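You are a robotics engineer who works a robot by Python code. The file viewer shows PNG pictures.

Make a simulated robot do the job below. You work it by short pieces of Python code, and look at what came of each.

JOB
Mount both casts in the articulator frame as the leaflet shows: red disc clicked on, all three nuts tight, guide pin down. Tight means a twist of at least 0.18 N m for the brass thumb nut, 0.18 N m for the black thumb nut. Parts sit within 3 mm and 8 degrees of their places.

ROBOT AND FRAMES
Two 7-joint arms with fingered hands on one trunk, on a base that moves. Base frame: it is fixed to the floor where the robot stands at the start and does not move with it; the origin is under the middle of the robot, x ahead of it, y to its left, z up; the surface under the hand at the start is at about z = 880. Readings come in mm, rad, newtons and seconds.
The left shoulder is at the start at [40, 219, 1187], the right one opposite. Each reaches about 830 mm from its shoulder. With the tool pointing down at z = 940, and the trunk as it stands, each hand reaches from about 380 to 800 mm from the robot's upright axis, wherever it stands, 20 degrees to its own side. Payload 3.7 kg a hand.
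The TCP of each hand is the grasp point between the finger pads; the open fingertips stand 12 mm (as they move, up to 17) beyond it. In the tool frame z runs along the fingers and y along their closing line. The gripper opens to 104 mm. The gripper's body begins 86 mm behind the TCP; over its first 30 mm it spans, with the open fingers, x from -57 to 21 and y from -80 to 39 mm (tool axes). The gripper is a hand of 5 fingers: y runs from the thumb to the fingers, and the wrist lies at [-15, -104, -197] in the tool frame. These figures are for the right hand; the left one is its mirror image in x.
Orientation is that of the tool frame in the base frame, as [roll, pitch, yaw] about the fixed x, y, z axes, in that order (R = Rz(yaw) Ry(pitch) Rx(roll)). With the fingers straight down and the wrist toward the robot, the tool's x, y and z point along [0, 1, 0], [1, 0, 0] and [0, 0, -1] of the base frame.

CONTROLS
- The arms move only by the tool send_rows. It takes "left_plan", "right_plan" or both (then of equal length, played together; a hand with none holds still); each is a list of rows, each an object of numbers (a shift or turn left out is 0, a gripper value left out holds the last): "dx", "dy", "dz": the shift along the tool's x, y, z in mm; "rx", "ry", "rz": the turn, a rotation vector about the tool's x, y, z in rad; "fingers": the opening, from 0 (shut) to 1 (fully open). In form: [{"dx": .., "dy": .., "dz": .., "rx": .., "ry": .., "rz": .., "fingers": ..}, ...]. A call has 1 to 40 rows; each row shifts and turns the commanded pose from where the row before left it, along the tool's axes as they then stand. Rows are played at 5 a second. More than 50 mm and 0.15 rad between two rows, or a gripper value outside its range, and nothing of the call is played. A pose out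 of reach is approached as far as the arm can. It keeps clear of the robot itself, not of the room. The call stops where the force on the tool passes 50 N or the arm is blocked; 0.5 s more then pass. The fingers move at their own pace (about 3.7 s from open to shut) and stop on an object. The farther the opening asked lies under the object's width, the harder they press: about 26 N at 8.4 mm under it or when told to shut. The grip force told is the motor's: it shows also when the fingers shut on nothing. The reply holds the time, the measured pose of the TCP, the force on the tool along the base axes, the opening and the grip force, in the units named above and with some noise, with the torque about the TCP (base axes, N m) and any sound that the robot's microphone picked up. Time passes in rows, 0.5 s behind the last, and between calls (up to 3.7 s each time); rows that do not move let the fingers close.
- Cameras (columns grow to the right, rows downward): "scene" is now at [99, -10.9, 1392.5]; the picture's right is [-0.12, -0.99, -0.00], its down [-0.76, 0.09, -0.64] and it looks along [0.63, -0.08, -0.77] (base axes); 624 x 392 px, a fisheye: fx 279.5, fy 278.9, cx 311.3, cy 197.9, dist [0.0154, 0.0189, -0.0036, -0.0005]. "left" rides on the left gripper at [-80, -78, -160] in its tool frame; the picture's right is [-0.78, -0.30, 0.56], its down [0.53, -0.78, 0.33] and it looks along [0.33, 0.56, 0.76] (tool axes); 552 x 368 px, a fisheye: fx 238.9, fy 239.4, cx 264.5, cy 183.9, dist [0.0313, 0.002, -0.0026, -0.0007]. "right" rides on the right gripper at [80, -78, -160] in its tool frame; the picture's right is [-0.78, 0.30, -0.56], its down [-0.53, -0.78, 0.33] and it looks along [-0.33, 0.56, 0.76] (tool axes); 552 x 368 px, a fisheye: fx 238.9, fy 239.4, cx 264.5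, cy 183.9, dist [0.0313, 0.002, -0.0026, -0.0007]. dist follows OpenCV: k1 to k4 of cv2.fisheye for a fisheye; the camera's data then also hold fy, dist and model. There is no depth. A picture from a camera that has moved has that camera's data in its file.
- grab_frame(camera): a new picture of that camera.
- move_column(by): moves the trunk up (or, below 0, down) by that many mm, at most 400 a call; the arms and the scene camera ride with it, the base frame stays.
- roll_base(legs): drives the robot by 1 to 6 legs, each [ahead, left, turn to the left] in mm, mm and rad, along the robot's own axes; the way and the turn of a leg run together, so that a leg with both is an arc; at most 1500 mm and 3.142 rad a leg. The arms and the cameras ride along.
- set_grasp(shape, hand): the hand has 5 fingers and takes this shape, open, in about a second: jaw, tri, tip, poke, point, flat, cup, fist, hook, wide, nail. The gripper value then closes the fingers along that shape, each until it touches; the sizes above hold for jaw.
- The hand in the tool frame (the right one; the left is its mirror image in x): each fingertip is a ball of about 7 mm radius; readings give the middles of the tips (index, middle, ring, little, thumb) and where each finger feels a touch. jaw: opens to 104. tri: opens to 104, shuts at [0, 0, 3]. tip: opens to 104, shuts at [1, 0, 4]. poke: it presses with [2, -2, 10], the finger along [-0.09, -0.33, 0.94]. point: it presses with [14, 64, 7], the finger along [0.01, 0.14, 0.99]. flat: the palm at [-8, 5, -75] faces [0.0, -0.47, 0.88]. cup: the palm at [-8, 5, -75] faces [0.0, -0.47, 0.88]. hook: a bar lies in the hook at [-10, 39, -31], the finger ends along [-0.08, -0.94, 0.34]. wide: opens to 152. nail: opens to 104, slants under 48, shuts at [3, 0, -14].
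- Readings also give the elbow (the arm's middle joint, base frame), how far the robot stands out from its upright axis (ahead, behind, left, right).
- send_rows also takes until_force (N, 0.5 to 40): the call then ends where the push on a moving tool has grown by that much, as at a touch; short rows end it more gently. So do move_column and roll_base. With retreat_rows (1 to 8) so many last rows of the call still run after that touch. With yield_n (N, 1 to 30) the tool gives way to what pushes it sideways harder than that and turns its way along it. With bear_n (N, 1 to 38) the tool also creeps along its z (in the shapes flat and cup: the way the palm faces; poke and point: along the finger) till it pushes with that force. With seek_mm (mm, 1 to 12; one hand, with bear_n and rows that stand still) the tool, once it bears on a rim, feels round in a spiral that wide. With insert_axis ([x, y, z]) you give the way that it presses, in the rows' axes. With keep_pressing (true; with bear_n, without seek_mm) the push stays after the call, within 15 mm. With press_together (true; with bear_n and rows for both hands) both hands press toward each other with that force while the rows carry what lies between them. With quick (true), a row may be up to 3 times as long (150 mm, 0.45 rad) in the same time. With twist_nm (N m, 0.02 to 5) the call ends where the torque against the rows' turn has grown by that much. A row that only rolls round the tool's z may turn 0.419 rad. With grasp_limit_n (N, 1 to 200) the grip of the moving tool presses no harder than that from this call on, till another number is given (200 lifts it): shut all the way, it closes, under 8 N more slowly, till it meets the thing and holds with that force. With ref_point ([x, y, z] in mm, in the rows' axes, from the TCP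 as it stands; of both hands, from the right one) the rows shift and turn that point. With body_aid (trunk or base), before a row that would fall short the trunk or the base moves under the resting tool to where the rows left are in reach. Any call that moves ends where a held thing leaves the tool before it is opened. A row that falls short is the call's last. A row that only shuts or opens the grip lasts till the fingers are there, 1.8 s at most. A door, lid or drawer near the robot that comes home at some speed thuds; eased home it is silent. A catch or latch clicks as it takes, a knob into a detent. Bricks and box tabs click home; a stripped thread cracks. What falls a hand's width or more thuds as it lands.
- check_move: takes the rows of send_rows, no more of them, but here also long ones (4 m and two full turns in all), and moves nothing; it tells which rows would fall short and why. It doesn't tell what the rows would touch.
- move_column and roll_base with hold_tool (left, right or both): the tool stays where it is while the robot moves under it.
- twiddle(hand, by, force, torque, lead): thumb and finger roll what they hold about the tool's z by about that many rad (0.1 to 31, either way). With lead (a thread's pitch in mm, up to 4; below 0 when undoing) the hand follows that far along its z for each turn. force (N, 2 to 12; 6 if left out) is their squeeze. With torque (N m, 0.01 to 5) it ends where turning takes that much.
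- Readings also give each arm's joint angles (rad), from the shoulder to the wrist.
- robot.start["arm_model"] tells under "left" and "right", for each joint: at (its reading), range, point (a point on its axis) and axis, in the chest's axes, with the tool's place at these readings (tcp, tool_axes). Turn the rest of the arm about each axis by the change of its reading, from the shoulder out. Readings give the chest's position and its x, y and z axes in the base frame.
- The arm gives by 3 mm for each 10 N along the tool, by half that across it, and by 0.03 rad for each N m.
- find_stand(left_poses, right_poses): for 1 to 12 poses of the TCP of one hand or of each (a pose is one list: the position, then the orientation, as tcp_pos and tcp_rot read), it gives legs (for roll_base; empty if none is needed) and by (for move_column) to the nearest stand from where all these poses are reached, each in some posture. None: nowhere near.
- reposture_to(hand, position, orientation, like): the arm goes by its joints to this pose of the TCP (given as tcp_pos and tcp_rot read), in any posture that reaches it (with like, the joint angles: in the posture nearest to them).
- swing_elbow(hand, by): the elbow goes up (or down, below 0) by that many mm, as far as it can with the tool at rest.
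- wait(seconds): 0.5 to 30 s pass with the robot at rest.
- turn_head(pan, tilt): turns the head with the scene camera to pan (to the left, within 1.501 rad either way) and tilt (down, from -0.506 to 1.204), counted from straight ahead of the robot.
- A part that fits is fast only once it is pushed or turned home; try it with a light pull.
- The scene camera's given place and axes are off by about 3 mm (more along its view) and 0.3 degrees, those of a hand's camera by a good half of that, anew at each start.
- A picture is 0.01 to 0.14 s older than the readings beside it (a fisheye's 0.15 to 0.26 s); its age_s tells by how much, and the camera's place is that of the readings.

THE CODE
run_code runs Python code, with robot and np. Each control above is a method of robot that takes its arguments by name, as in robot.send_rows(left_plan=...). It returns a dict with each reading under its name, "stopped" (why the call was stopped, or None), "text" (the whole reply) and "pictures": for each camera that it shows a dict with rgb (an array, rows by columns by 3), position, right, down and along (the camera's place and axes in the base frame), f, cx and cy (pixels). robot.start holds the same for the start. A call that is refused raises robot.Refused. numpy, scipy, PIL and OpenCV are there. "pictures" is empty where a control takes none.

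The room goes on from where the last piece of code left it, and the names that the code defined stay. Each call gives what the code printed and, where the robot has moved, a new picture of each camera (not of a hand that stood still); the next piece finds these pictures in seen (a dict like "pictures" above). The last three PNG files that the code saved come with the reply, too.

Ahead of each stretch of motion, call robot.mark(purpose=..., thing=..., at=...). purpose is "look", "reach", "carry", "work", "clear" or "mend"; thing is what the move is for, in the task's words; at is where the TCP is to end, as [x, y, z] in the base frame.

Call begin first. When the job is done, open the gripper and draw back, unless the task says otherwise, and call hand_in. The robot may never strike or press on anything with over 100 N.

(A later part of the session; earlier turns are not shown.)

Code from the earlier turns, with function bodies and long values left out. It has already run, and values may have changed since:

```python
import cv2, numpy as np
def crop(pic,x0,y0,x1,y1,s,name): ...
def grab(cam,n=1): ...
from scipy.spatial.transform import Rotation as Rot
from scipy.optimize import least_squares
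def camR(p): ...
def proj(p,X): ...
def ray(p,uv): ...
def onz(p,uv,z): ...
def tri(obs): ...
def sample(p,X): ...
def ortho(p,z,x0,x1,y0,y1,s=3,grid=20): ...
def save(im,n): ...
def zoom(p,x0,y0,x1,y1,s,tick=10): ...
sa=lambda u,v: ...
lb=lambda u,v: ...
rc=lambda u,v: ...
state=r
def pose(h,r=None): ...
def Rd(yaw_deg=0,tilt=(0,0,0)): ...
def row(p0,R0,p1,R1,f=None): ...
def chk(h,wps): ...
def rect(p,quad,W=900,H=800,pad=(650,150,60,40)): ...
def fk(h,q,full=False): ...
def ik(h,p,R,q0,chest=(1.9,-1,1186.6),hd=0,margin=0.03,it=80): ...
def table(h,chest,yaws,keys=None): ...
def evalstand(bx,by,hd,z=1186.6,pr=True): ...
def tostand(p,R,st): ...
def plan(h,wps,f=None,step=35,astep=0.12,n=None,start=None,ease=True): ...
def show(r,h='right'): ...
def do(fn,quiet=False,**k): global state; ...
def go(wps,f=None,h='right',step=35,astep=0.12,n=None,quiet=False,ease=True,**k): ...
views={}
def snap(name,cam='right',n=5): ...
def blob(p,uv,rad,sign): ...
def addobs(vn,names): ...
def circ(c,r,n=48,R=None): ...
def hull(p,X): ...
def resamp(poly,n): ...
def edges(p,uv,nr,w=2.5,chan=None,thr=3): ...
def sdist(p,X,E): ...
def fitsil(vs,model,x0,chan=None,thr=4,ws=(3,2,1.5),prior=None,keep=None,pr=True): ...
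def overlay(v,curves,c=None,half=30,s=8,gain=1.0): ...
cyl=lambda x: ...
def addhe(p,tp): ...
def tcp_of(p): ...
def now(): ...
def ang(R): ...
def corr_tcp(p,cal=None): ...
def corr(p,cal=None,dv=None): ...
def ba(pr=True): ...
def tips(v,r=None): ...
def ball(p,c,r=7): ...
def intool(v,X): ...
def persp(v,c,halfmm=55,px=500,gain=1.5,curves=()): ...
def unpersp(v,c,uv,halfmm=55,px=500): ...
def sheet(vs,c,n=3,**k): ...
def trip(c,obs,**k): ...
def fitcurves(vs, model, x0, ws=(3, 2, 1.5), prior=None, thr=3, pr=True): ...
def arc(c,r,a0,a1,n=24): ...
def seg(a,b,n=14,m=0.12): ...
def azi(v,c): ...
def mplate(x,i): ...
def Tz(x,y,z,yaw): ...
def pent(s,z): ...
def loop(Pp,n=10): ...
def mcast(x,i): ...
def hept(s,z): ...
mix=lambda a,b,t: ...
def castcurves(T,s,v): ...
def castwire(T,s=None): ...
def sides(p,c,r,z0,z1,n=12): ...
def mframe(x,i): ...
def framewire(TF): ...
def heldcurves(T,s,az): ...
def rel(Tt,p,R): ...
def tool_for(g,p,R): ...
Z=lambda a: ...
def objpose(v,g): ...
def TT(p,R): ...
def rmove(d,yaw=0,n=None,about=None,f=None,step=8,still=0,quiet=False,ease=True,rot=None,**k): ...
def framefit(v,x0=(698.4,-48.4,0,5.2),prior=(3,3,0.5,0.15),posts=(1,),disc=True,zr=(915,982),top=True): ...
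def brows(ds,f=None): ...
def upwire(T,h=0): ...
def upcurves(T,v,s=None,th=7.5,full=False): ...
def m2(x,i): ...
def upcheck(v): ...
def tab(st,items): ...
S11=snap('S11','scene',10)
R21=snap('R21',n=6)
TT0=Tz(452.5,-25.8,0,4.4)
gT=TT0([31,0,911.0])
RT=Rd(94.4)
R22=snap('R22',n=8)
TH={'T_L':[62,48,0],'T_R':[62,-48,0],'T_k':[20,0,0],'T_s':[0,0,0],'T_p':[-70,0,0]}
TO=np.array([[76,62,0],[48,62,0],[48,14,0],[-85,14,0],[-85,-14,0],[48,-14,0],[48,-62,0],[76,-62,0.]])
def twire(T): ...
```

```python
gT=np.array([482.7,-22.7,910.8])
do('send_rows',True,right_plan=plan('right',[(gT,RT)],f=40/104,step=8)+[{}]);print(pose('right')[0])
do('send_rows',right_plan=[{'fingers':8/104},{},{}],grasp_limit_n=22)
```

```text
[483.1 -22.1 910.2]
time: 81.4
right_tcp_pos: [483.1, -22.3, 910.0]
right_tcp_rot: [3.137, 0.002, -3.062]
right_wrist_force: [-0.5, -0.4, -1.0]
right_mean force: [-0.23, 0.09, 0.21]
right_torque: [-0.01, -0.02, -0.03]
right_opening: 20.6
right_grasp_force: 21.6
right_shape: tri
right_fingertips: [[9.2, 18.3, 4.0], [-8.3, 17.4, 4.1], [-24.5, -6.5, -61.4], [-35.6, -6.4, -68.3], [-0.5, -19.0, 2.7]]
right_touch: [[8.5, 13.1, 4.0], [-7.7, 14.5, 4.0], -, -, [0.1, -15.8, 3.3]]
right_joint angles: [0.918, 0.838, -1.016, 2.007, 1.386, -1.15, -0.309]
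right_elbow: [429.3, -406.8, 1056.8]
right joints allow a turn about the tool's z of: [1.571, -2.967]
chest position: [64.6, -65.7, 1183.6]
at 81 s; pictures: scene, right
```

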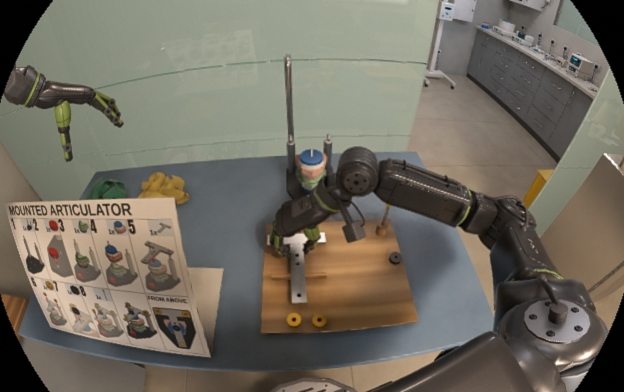

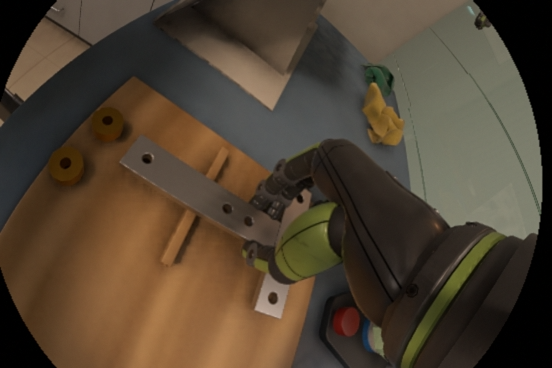

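```python
R23=snap('R23',n=8)
def tcurves(T):
    O=T(TO)
    o=[seg(mix(O[2],O[3],.3),O[3],16,.05),seg(O[3],O[4],8,.15),seg(O[4],mix(O[4],O[5],.7),16,.05)]
    for k,r in(('T_p',4.1),('T_s',3.9),('T_k',3.8)):o.append(T(arc(TH[k],r,0,337,16)))
    return [(q,None) for q in o]
x23=fitcurves(['R23'],lambda x,i:tcurves(Tz(*x)),[452,-25,910,4.4],ws=(3,2,1.5),prior=[3,3,.5,3],thr=1.5)
save(sheet(['R23'],[455,-25,910],n=1,px=1100,halfmm=95,gain=1.4,curves=twire(Tz(*x23))+[tips('R23')]),'a.png')
g_T=rel(corr(R23)['T'],x23[:3],Z(x23[3]));print(g_T[0],g_T[1].as_matrix())
```

```text
fit [451.29 -24.39 909.49   5.29] n [87] med [0.17]
[31.87  0.44  0.45] [[-1.    0.01 -0.  ]
 [ 0.01  1.    0.  ]
 [ 0.    0.   -1.  ]]
at 81 s; pictures: a.png
```

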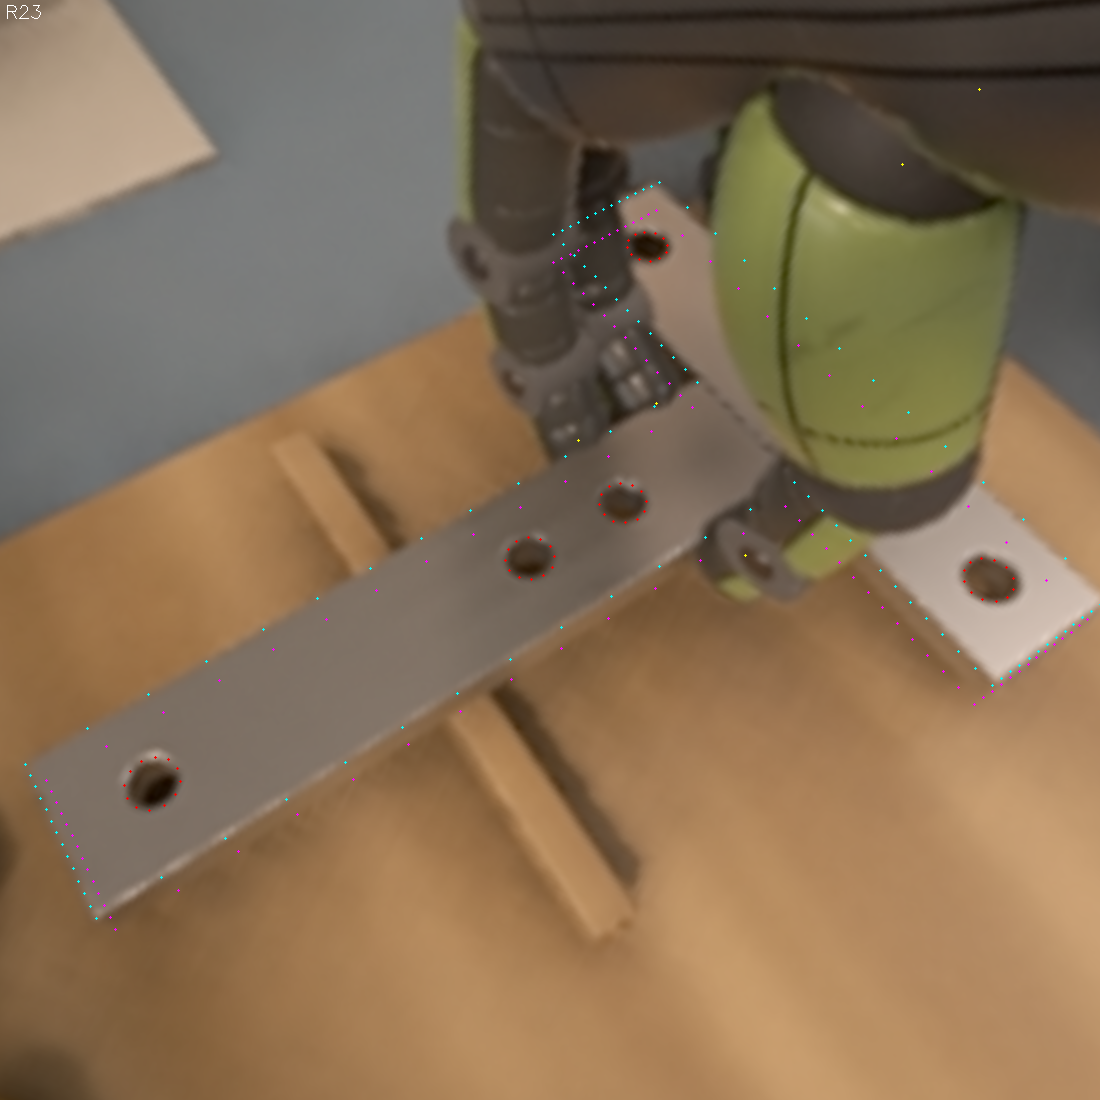

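```python
wps=[tool_for(g_T,[455,-25,955],Z(5.2)),tool_for(g_T,[540,-34,1045],Z(5.2)),tool_for(g_T,[650,-44,1050],Z(5.2)),tool_for(g_T,[697.3,-47.5,1033],Z(5.2))]
robot.mark(purpose='carry',thing='upper arm of the frame',at=[729,-45,998])
do('send_rows',right_plan=plan('right',wps,step=22)+[{},{}])
```

```text
time: 86.1
right_tcp_pos: [728.6, -44.9, 1034.4]
right_tcp_rot: [3.137, 0.002, -3.061]
right_wrist_force: [0.2, 0.7, -1.6]
right_mean force: [0.26, -0.31, -1.48]
right_torque: [-0.01, 0.0, 0.0]
right_opening: 20.6
right_grasp_force: 22.0
right_shape: tri
right_fingertips: [[9.2, 18.3, 4.0], [-8.3, 17.4, 4.1], [-25.4, -4.6, -65.5], [-37.4, -5.8, -70.6], [-0.5, -19.0, 2.7]]
right_touch: [[9.0, 13.5, 4.2], [-7.9, 13.8, 4.2], -, -, [-0.2, -14.1, 3.2]]
right_joint angles: [1.447, 0.443, -0.916, 0.714, 1.607, -1.553, -1.066]
right_elbow: [493.0, -270.6, 1160.3]
right joints allow a turn about the tool's z of: [2.967, -0.175]
chest position: [65.6, -64.2, 1183.8]
at 86 s; pictures: scene, right
```

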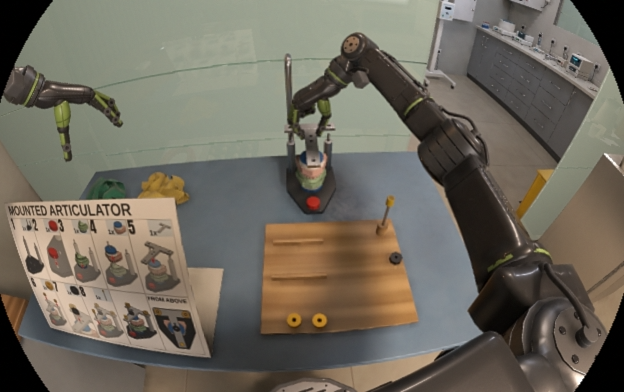

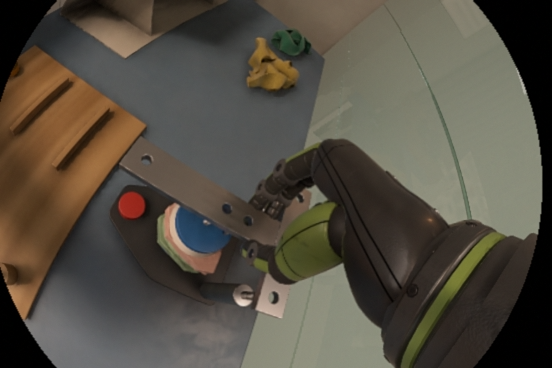

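```python
def tcurves2(T):
    O=T(TO)
    o=[seg(mix(O[2],O[3],.3),O[3],16,.05),seg(O[3],O[4],8,.15),seg(O[4],mix(O[4],O[5],.7),16,.05),seg(O[6],O[7],8,.15),seg(O[7],mix(O[7],O[0],.2),6)]
    return [(q,None) for q in o]
def tfit(v,pri=(3,3,1,2,2,2)):
    p0,Q0=objpose(v,g_T)
    mk=lambda x:(p0+x[:3],Rot.from_rotvec(np.radians(x[3:]))*Q0)
    x=fitcurves([v],lambda x,i:tcurves2(TT(*mk(x))),np.zeros(6),ws=(3,2,1.5),prior=pri,thr=1.5)
    p,Q=mk(x);print(v,'T',p,Q.as_euler('zyx',degrees=True));return p,Q
tfit('R23')
R24=snap('R24',n=10);S12=snap('S12','scene',10);L10=snap('L10','left',10)
p,Q=tfit('R24')
save(sheet(['R24'],[700,-47,1005],n=1,px=1200,halfmm=100,gain=1.5,curves=twire(TT(p,Q))[:2]+framewire(Tz(697.4,-47.5,1,5.2))[::2]+upwire(Tz(697.4,-47.5,989.3,5.2))[:3]),'a.png')
save(sheet(['S12','L10'],[700,-47,990],n=2,px=700,halfmm=105,gain=1.5),'b.png')
```

```text
fit [ 0.11  0.1  -0.21  0.79  0.48  0.19] n [52] med [0.07]
R23 T [451.41 -24.29 909.28] [5.48 0.48 0.79]
fit [-1.13 -0.08 -0.55 -0.84 -0.45  0.56] n [52] med [0.05]
R24 T [ 695.66  -47.09 1033.33] [ 5.88 -0.46 -0.8 ]
at 86 s; pictures: a.png, b.png
```

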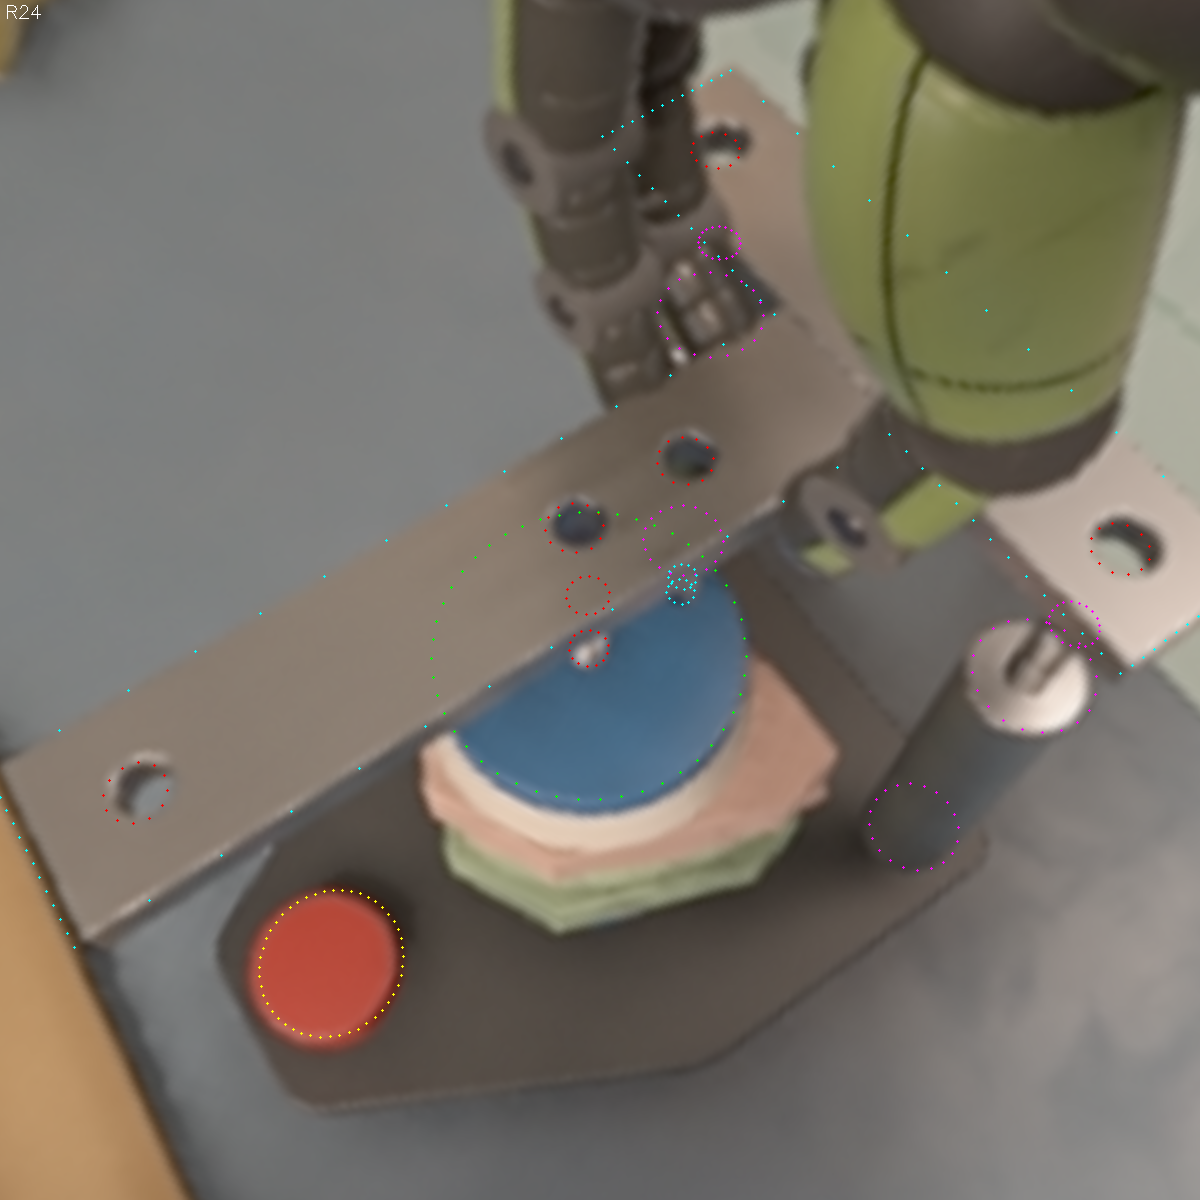

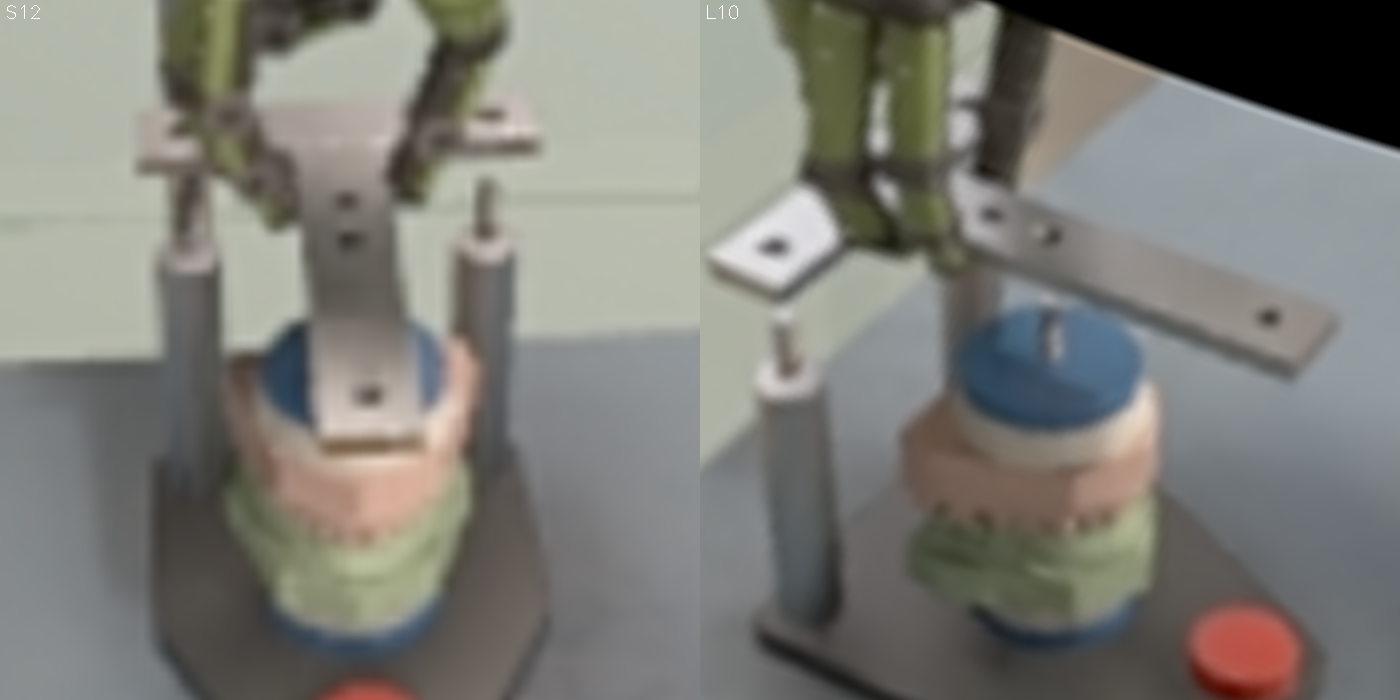

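```python
man={'T_p':(143,787),'T_s':(579,522),'T_k':(690,456),'T_R':(1128,546),'T_L':(724,147)}
huv={k:unpersp('R24',[700,-47,1005],u,halfmm=100,px=1200) for k,u in man.items()}
def tpnp(v,huv):
    p0,Q0=objpose(v,g_T);pc=corr(views[v])
    mk=lambda x:(p0+x[:3],Rot.from_rotvec(np.radians(x[3:]))*Q0)
    f=lambda x:np.r_[np.concatenate([(proj(pc,TT(*mk(x))(TH[k]))-u)/0.25 for k,u in huv.items()]),x/np.array([2,2,.5,1,1,2])]
    s=least_squares(f,np.zeros(6));p,Q=mk(s.x);print(s.x,s.fun[:10]*.25,'T',p,Q.as_euler('zyx',degrees=True));return p,Q
p,Q=tpnp('R24',huv)
def tcurves2(T):
    O=T(TO)
    o=[seg(mix(O[2],O[3],.3),O[3],16,.05),seg(O[4],mix(O[4],O[5],.7),16,.05),seg(O[6],O[7],8,.15),seg(O[7],mix(O[7],O[0],.2),6),seg(O[0],mix(O[0],O[7],.2),5),seg(O[0],mix(O[0],O[1],.3),3,.25)]
    for k,r in(('T_p',4.1),('T_s',3.9),('T_k',3.8),('T_R',4.4),('T_L',4.4)):o.append(T(arc(TH[k],r,0,337,16)))
    return [(q,None) for q in o]
def tfit(v,pri=(2,2,.5,1,1,2)):
    p0,Q0=objpose(v,g_T)
    mk=lambda x:(p0+x[:3],Rot.from_rotvec(np.radians(x[3:]))*Q0)
    x=fitcurves([v],lambda x,i:tcurves2(TT(*mk(x))),np.zeros(6),ws=(1.8,1.3,1.2),prior=pri,thr=1.5)
    p,Q=mk(x);print(v,'T',p,Q.as_euler('zyx',degrees=True),'R hole',TT(p,Q)(TH['T_R']),'L hole',TT(p,Q)(TH['T_L']));return p,Q
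tfit('R23');tfit('R24')
def targets(v):
    xF=framefit(v,x0=(697.3,-47.8,1,5.2),prior=(3,3,.7,.3),posts=(-1,));print('R post',Tz(*xF)([62,-48.2,988.2]),'L post',Tz(*xF)([62,48.2,988.2]))
    z=988.2+xF[2]
    xb=fitcurves([v],lambda x,i:[(arc([x[0],x[1],z-6.7],27.7,azi(v,[697,-48,0])-60,azi(v,[697,-48,0])+80,24),None),(arc([x[0],x[1],z],27.7,azi(v,[697,-48,0])+90,azi(v,[697,-48,0])+120,8),None)],xF[:2],ws=(2,1.5));print('cast',xb)
    return xF
xF=targets('R24')
xF19=framefit('R19',x0=(697.3,-47.8,1,5.2),prior=(3,3,1,1),posts=(1,-1))
fitsil(['R19'],lambda x:cyl([x[0],x[1],981.5+xF19[2],988.2+xF19[2],27.7]),xF19[:2],chan=(-1,0,1))
```

```text
[-0.12 -0.02 -0.33 -0.99 -0.89  0.17] [ 0.03 -0.25 -0.11  0.29 -0.01  0.23  0.06 -0.11  0.08 -0.21] T [ 696.67  -47.02 1033.55] [ 5.48 -0.9  -0.95]
fit [ 0.08  0.05 -0.12  0.35  0.57  0.22] n [123] med [0.16]
R23 T [451.37 -24.34 909.37] [5.51 0.57 0.35] R hole [517.69 -66.16 908.46] L hole [508.48  29.39 909.14]
fit [-0.19  0.37 -1.34  0.04 -0.75  0.37] n [124] med [0.16]
R24 T [ 696.61  -46.63 1032.55] [ 5.69 -0.76  0.08] R hole [ 763.06  -88.25 1033.38] L hole [ 753.53    7.28 1033.39]
fit [695.63 -47.06   1.03   5.58] n [68] med [0.15]
R post [762.03 -89.   989.23] L post [752.65   6.94 989.23]
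fit [697.15 -48.46] n [31] med [0.1]
cast [697.15 -48.46]
fit [699.66 -45.5   -0.6    5.4 ] n [107] med [0.2]
fit [700.77 -46.68] n [66] med [np.float64(0.16)]
at 86 s; pictures: none, as the robot has not moved
```

```python
rmove([-0.5,-0.7,-12],rot=Rot.from_euler('y',0.9,degrees=True),step=4,still=1)
```

```text
time: 87.7
right_tcp_pos: [729.8, -45.2, 1021.4]
right_tcp_rot: [3.138, -0.012, -3.064]
right_wrist_force: [-0.1, -0.2, -1.8]
right_torque: [-0.01, 0.0, 0.03]
right_opening: 20.5
right_grasp_force: 21.8
right_shape: tri
right_fingertips: [[7.8, 17.8, 4.0], [-9.2, 18.5, 3.5], [-25.4, -4.6, -65.5], [-37.4, -5.8, -70.6], [-0.5, -19.0, 2.7]]
right_touch: [[9.0, 13.7, 4.6], [-8.2, 12.8, 4.0], -, -, [0.1, -14.5, 3.6]]
right_joint angles: [1.431, 0.435, -0.915, 0.691, 1.607, -1.55, -1.084]
right_elbow: [491.7, -270.2, 1156.0]
right joints allow a turn about the tool's z of: [2.967, -0.175]
chest position: [65.6, -64.2, 1183.8]
at 88 s; pictures: scene, right
```

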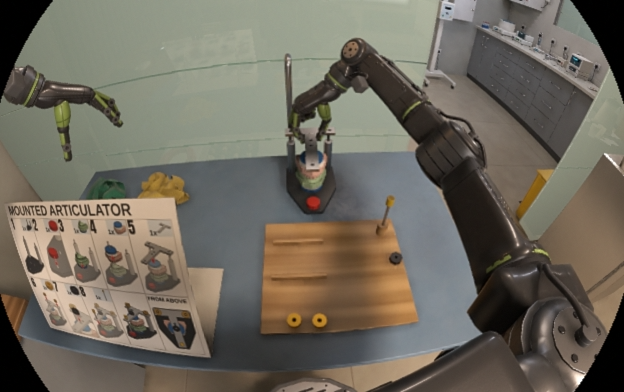

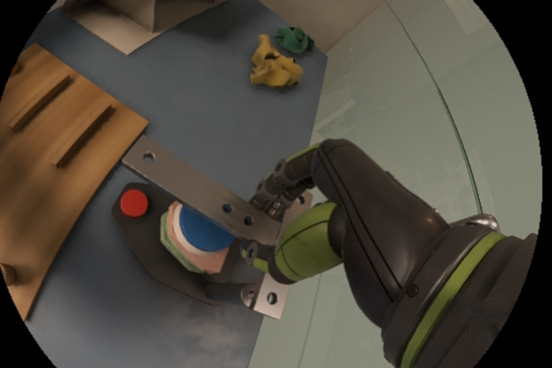

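```python
R25=snap('R25',n=10);p,Q=tfit('R25');xF=targets('R25')
S13=snap('S13','scene',10);L11=snap('L11','left',10)
save(sheet(['R25'],[720,-57,1005],n=1,px=1000,halfmm=75,gain=1.5,curves=twire(TT(p,Q))[:2]+framewire(Tz(*xF))[::2]),'a.png')
save(sheet(['S13','L11'],[715,-47,1000],n=2,px=700,halfmm=85,gain=1.5),'b.png')
```

```text
fit [ 0.02  1.13 -1.32  0.28 -1.09 -1.19] n [126] med [0.17]
R25 T [ 698.01  -46.13 1020.03] [ 4.04 -0.29  0.23] R hole [ 763.24  -89.64 1020.18] L hole [ 756.47    6.12 1020.53]
fit [696.85 -46.56  -0.19   5.42] n [70] med [0.14]
R post [763.13 -88.68 988.01] L post [754.02   7.29 988.01]
fit [698.41 -47.84] n [32] med [0.1]
cast [698.41 -47.84]
at 88 s; pictures: a.png, b.png
```

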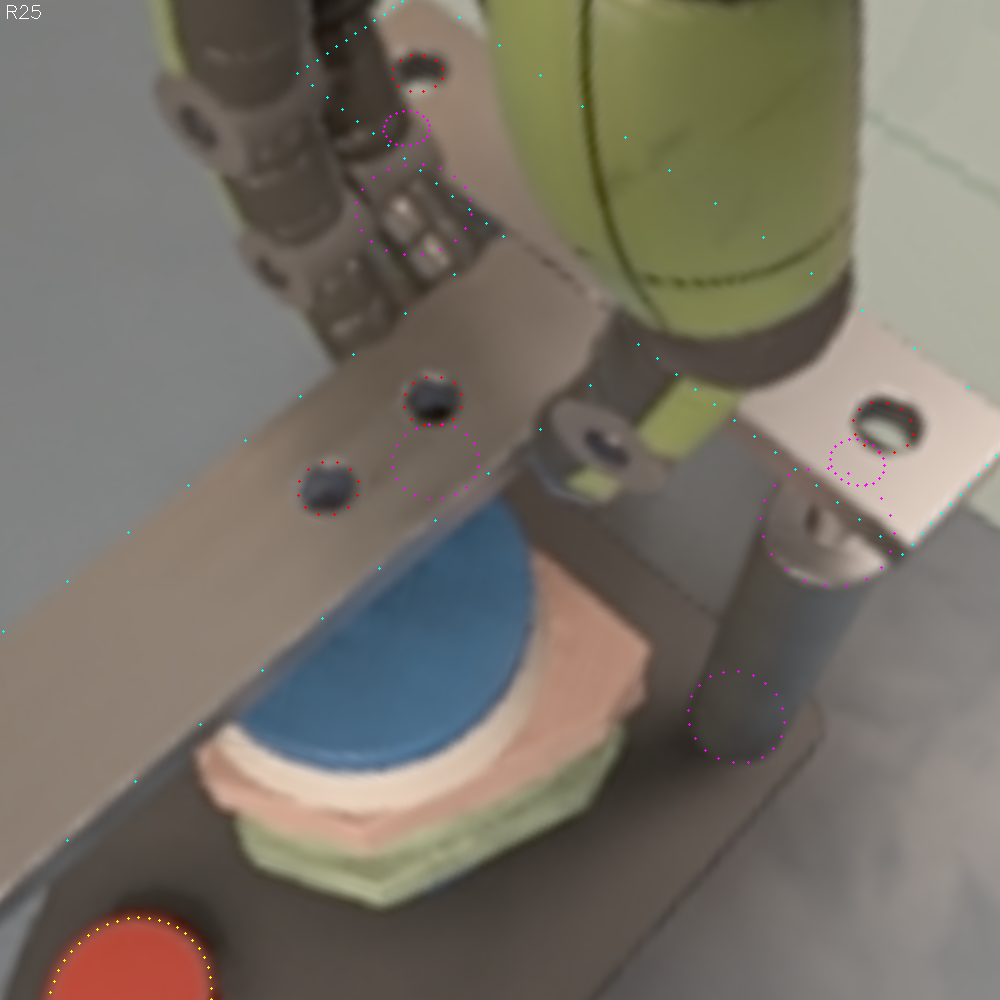

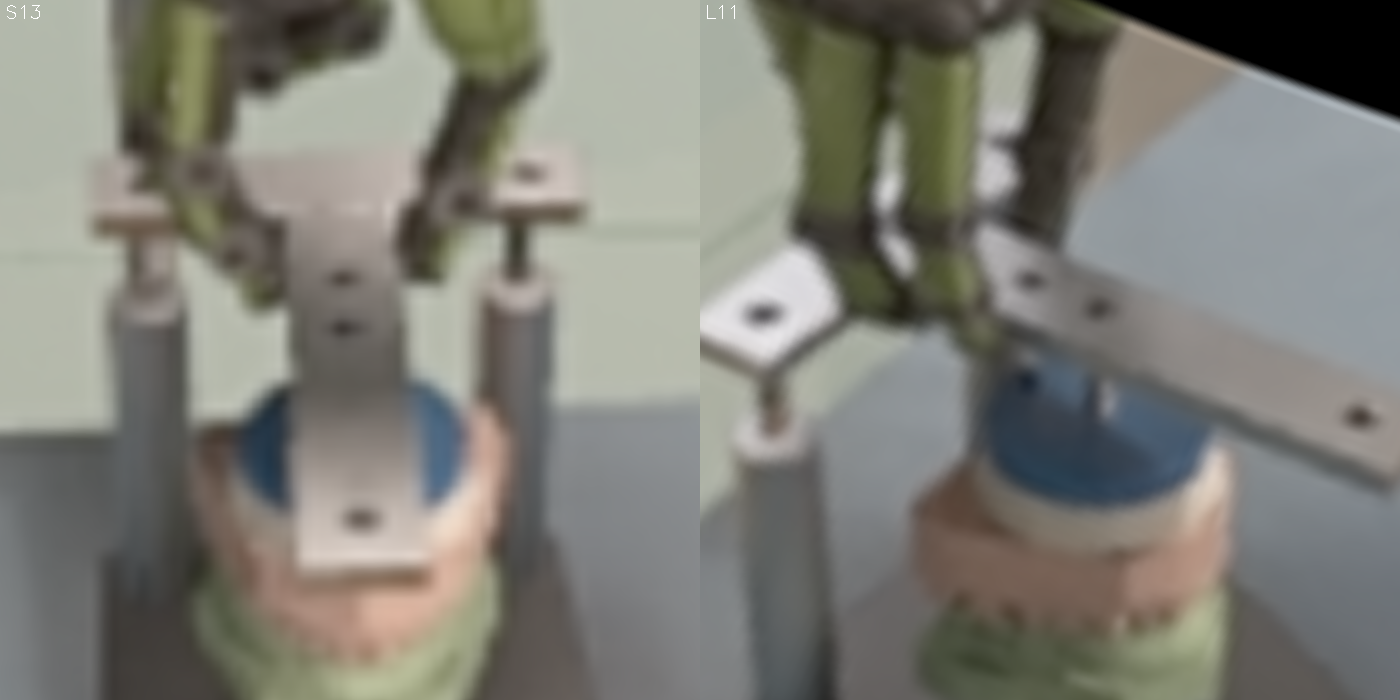

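```python
rows=brows([[-0.5,0,-0.3],[-0.3,0,-0.7]]+[[0,0,-1.6]]*17);rows[0]['rz']=-0.016;rows[1]['rz']=-0.008
do('send_rows',right_plan=rows,until_force=4)
```

```text
time: 91.7
right_tcp_pos: [726.5, -43.9, 999.7]
right_tcp_rot: [3.138, -0.015, -3.041]
right_wrist_force: [1.4, 0.7, 0.0]
right_torque: [0.02, -0.04, -0.04]
right_opening: 19.9
right_grasp_force: 22.1
right_shape: tri
right_fingertips: [[8.1, 17.1, 4.1], [-9.2, 18.5, 3.5], [-25.4, -4.6, -65.5], [-37.4, -5.8, -70.6], [-0.5, -19.9, 2.7]]
right_touch: [[9.7, 13.9, 4.3], [-8.8, 12.7, 4.0], -, -, [-1.3, -14.8, 3.4]]
right_joint angles: [1.395, 0.433, -0.908, 0.691, 1.602, -1.536, -1.121]
right_elbow: [490.5, -270.2, 1146.1]
right joints allow a turn about the tool's z of: [2.967, -0.175]
chest position: [65.5, -64.1, 1183.8]
stopped in row 18 (right hand): the force on the tool changed by as much as was asked; the commanded pose now lies on the row's line, as far along as the tool got
at 92 s; pictures: scene, right
```

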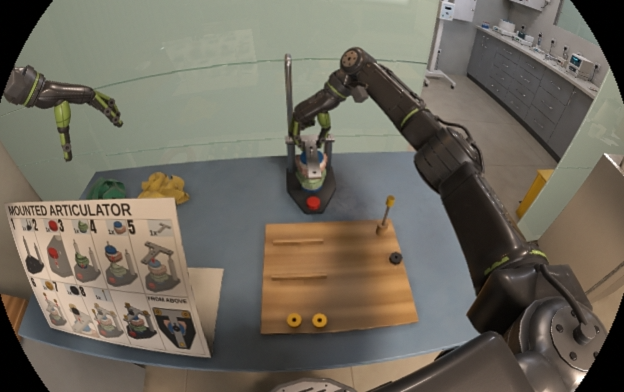

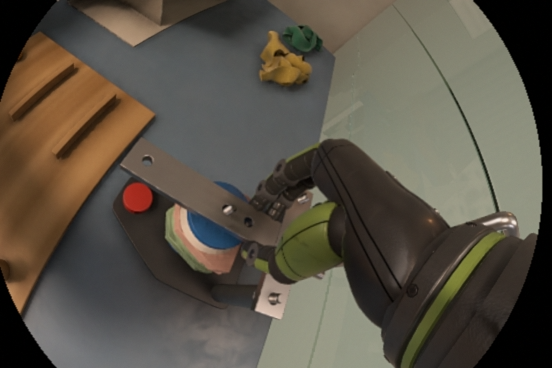

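```python
R26=snap('R26',n=10);p,Q=tfit('R26')
S14=snap('S14','scene',10);L12=snap('L12','left',10)
save(sheet(['R26'],[720,-57,1000],n=1,px=1000,halfmm=80,gain=1.5),'a.png')
save(sheet(['S14','L12'],[715,-47,1000],n=2,px=700,halfmm=85,gain=1.5),'b.png')
```

```text
fit [ 0.5   0.12 -1.76  0.93 -1.42 -0.21] n [122] med [0.21]
R26 T [695.24 -46.55 997.93] [ 6.33 -0.54  0.82] R hole [762.15 -87.43 997.97] L hole [751.57   7.97 999.24]
at 92 s; pictures: a.png, b.png
```

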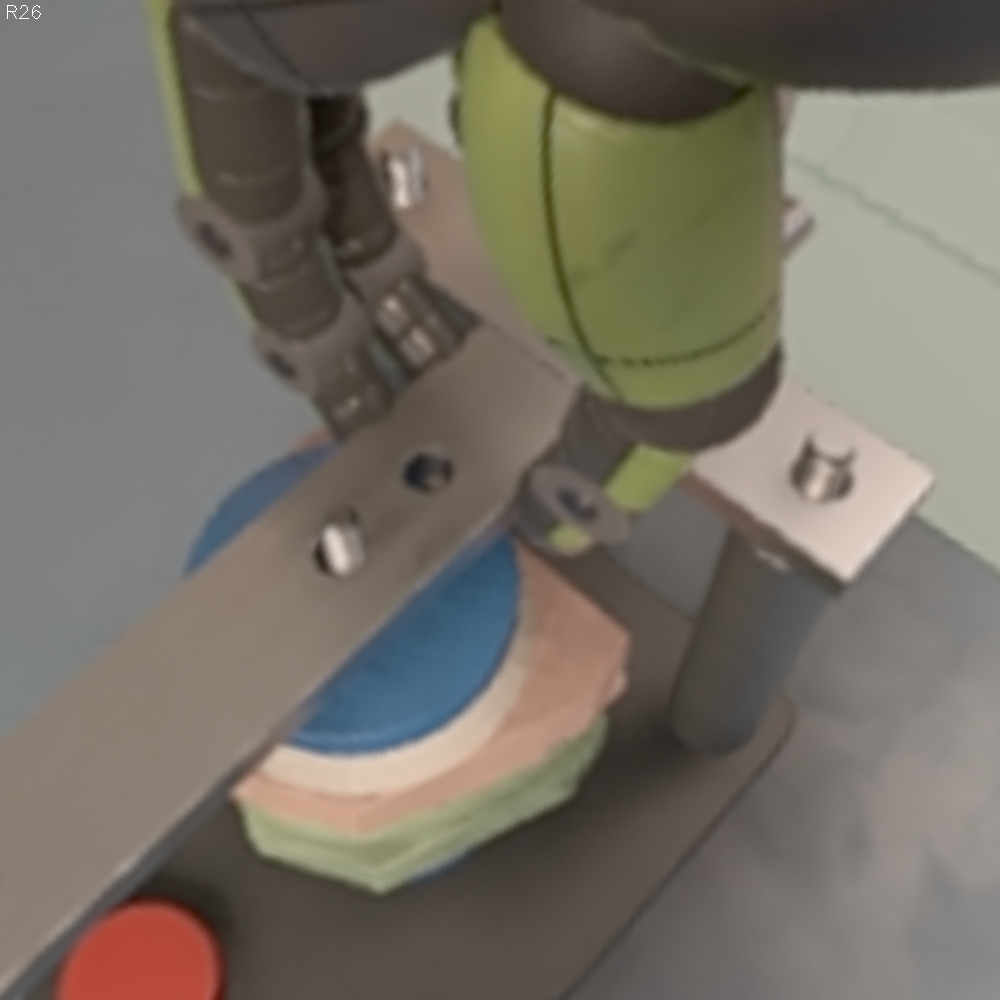

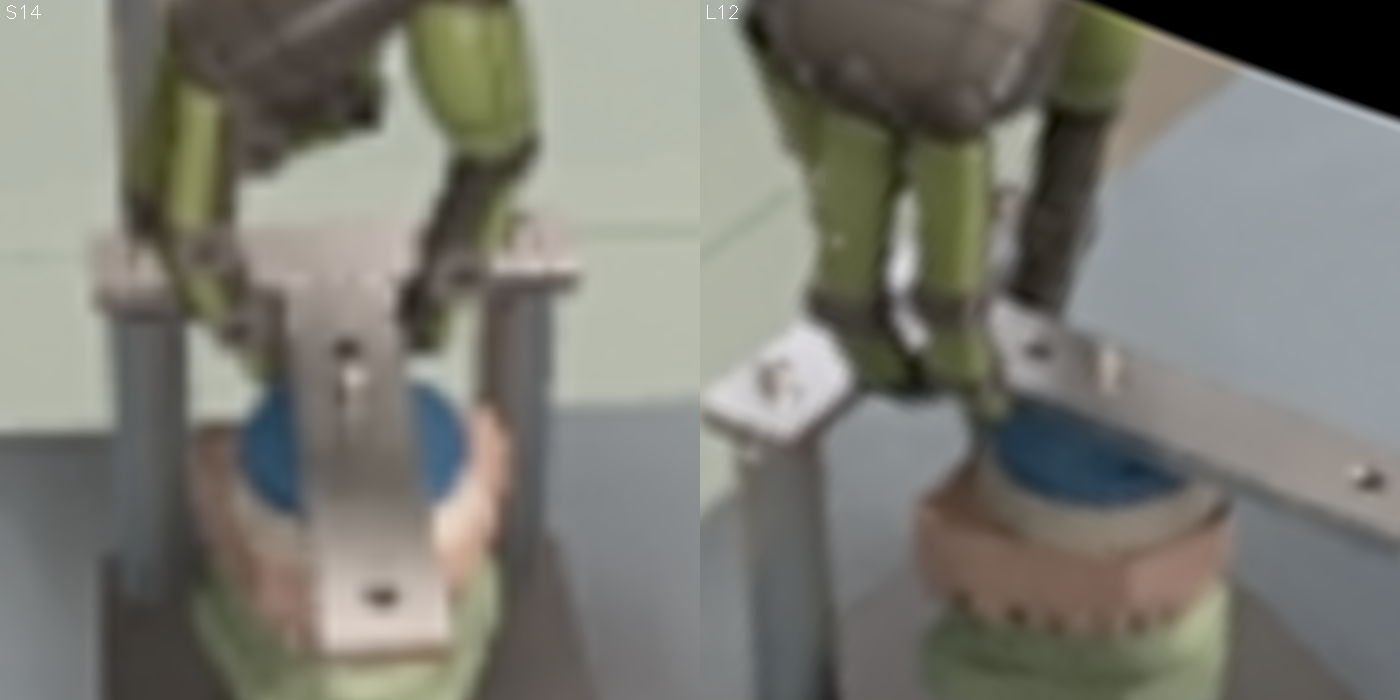

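```python
robot.mark(purpose='work',thing='upper arm of the frame',at=[728,-44,996])
do('send_rows',right_plan=brows([[0.7,0.2,-1],[0.7,0,-1.2]]+[[0.1,0,-1.3]]*6),until_force=9)
```

```text
time: 93.6
right_tcp_pos: [727.7, -43.9, 1001.5]
right_tcp_rot: [3.13, -0.016, -3.041]
right_wrist_force: [-1.1, -0.7, 1.1]
right_torque: [0.06, 0.04, 0.0]
right_opening: 19.8
right_grasp_force: 22.4
right_shape: tri
right_fingertips: [[8.9, 16.9, 3.7], [-8.0, 17.0, 4.2], [-25.4, -4.6, -65.5], [-37.4, -5.8, -70.6], [-0.6, -20.3, 3.1]]
right_touch: [[8.7, 13.9, 4.8], [-7.7, 12.7, 4.1], -, -, [-0.6, -15.0, 3.2]]
right_joint angles: [1.396, 0.426, -0.901, 0.668, 1.602, -1.536, -1.134]
right_elbow: [488.5, -267.1, 1144.0]
right joints allow a turn about the tool's z of: [2.967, -0.175]
chest position: [64.6, -64.3, 1185.0]
stopped in row 7 (right hand): the force on the tool changed by as much as was asked; the commanded pose now lies on the row's line, as far along as the tool got
at 94 s; pictures: scene
```

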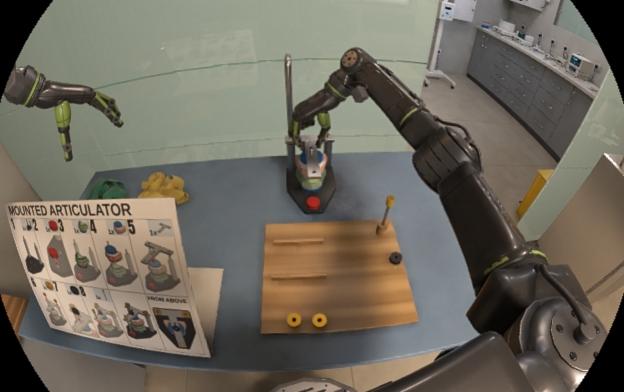

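```python
R27=snap('R27',n=10);p,Q=tfit('R27')
xF=framefit('R27',x0=(697.3,-47.8,1,5.4),prior=(3,3,1,.3),posts=(-1,),top=False,zr=(915,972));print(Tz(*xF)([62,-48.2,988.2]))
S15=snap('S15','scene',10);L13=snap('L13','left',10)
save(sheet(['R27'],[720,-57,1000],n=1,px=1000,halfmm=80,gain=1.5),'a.png')
save(sheet(['S15','L13'],[715,-47,1000],n=2,px=700,halfmm=85,gain=1.5),'b.png')
```

```text
fit [-0.23 -0.17 -1.08  0.85 -0.65 -0.24] n [120] med [0.19]
R27 T [ 695.72  -46.84 1000.49] [6.3  0.42 1.23] R hole [762.6  -87.73 999.13] L hole [ 752.08    7.66 1001.25]
fit [695.71 -46.58   2.66   5.73] n [55] med [0.08]
[762.22 -88.35 990.86]
at 94 s; pictures: a.png, b.png
```

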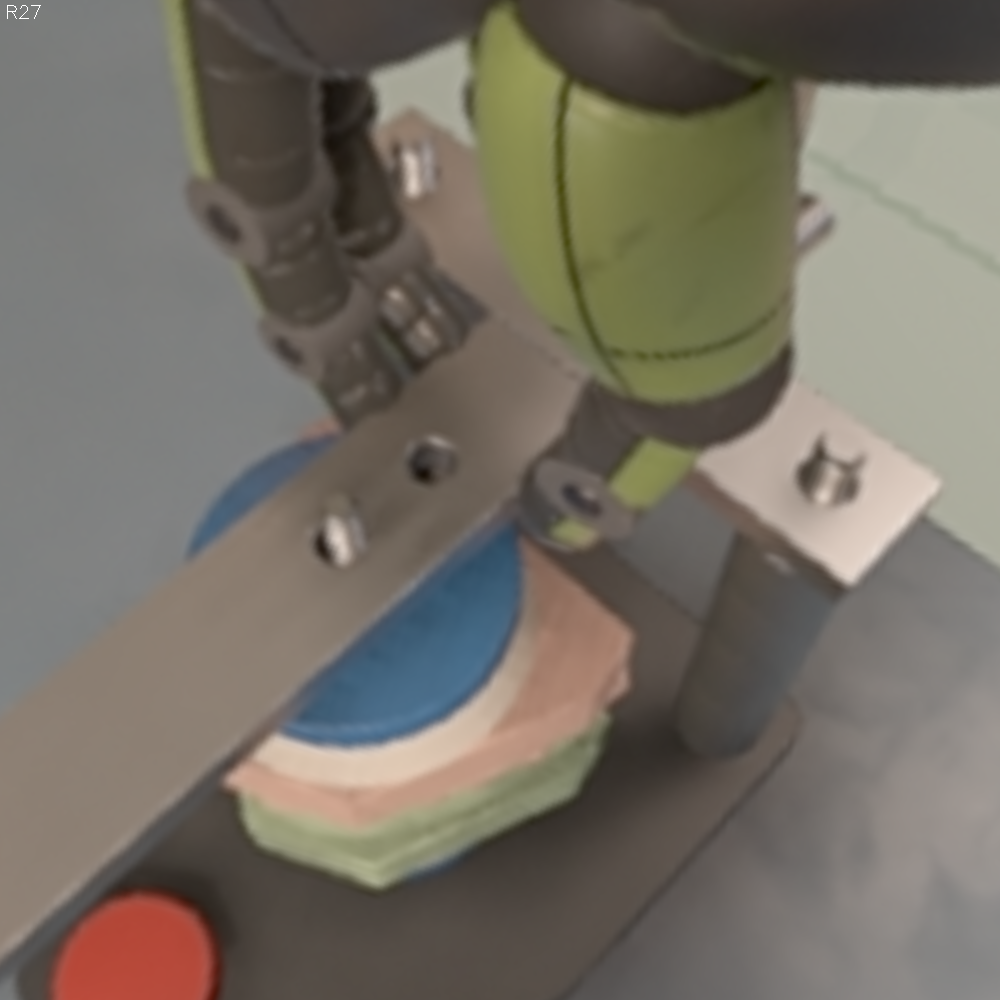

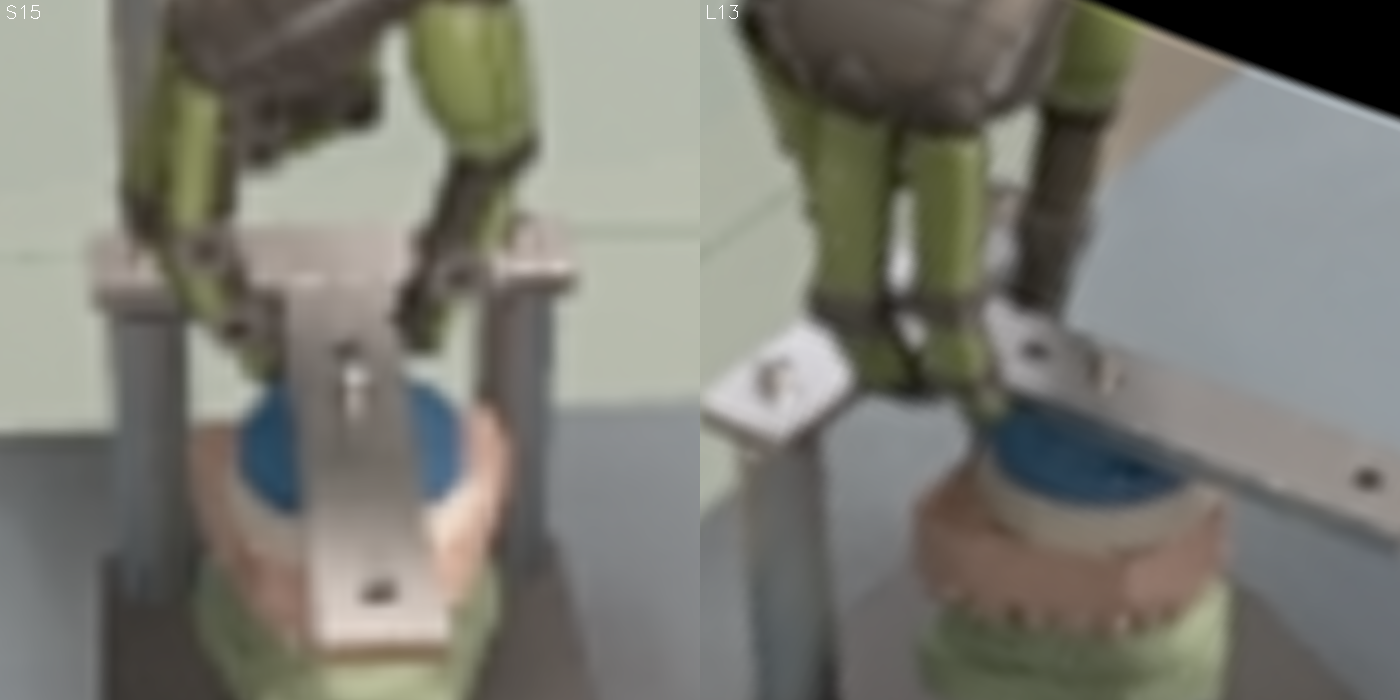

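```python
robot.mark(purpose='clear',thing='upper arm of the frame',at=[728,-44,1020])
do('send_rows',right_plan=[{'fingers':36/104}]+brows([[0,0,5],[0,0,8],[0,0,5]]))
```

```text
time: 95.4
right_tcp_pos: [727.4, -44.0, 1018.3]
right_tcp_rot: [3.14, -0.018, -3.041]
right_wrist_force: [0.2, -1.1, 0.2]
right_torque: [0.01, 0.02, 0.02]
right_opening: 36.3
right_grasp_force: 0.1
right_shape: tri
right_fingertips: [[8.9, 25.8, 4.8], [-8.9, 24.6, 3.9], [-24.4, -7.7, -55.8], [-37.1, -7.9, -61.8], [0.4, -25.7, 3.2]]
right_joint angles: [1.431, 0.417, -0.899, 0.658, 1.595, -1.566, -1.119]
right_elbow: [490.9, -263.7, 1152.1]
right joints allow a turn about the tool's z of: [2.967, -0.175]
chest position: [65.0, -64.1, 1185.0]
at 95 s; pictures: scene, right
```

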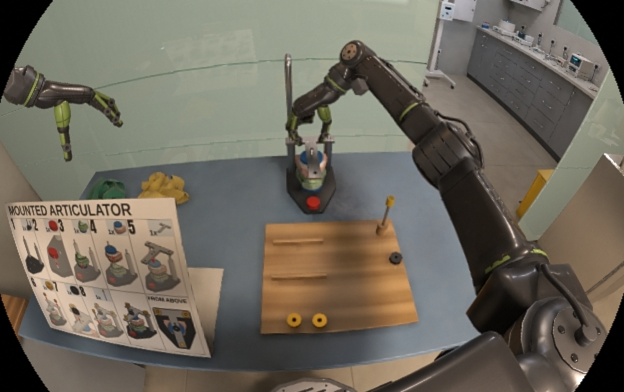

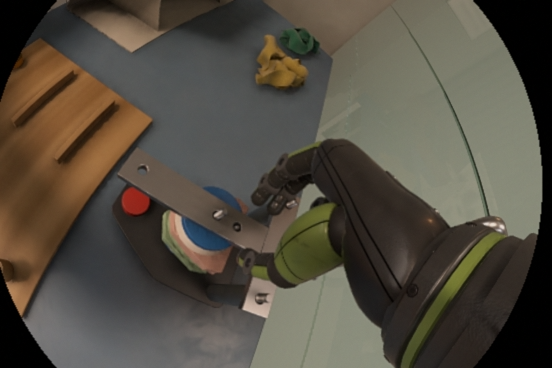

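```python
R28=snap('R28',n=10);S16=snap('S16','scene',10);L14=snap('L14','left',10)
xF=framefit('R28',x0=(696.3,-47.3,1,5.4),prior=(3,3,1,.3),posts=(-1,),top=False,zr=(915,972));print(Tz(*xF)([62,-48.2,988.2]))
def tcurves3(T):
    O=T(TO)
    o=[seg(mix(O[2],O[3],.3),O[3],16,.05),seg(O[4],mix(O[4],O[5],.7),16,.05),seg(O[6],O[7],8,.15),seg(O[7],mix(O[7],O[0],.2),6),seg(O[3],O[4],8,.15),T(arc(TH['T_p'],4.1,0,337,16))]
    return [(q,None) for q in o]
xt=fitcurves(['R28'],lambda x,i:tcurves3(Tz(*x)),[xF[0],xF[1],996+xF[2],xF[3]],ws=(3,2,1.5),prior=[1,1,3,1],thr=1.5)
print('T top over shoulder',xt[2]-988.2-xF[2])
save(sheet(['R28'],[710,-57,1000],n=1,px=1000,halfmm=90,gain=1.5,curves=twire(Tz(*xt))[:2]),'a.png')
save(sheet(['S15','L13','S16','L14'],[715,-47,1000],n=2,px=600,halfmm=85,gain=1.5),'b.png')
```

```text
fit [694.87 -46.46   4.7    5.71] n [52] med [0.16]
[761.35 -88.26 992.9 ]
fit [694.61 -47.83 999.13   6.11] n [70] med [0.2]
T top over shoulder 6.232001220636262
at 95 s; pictures: a.png, b.png
```

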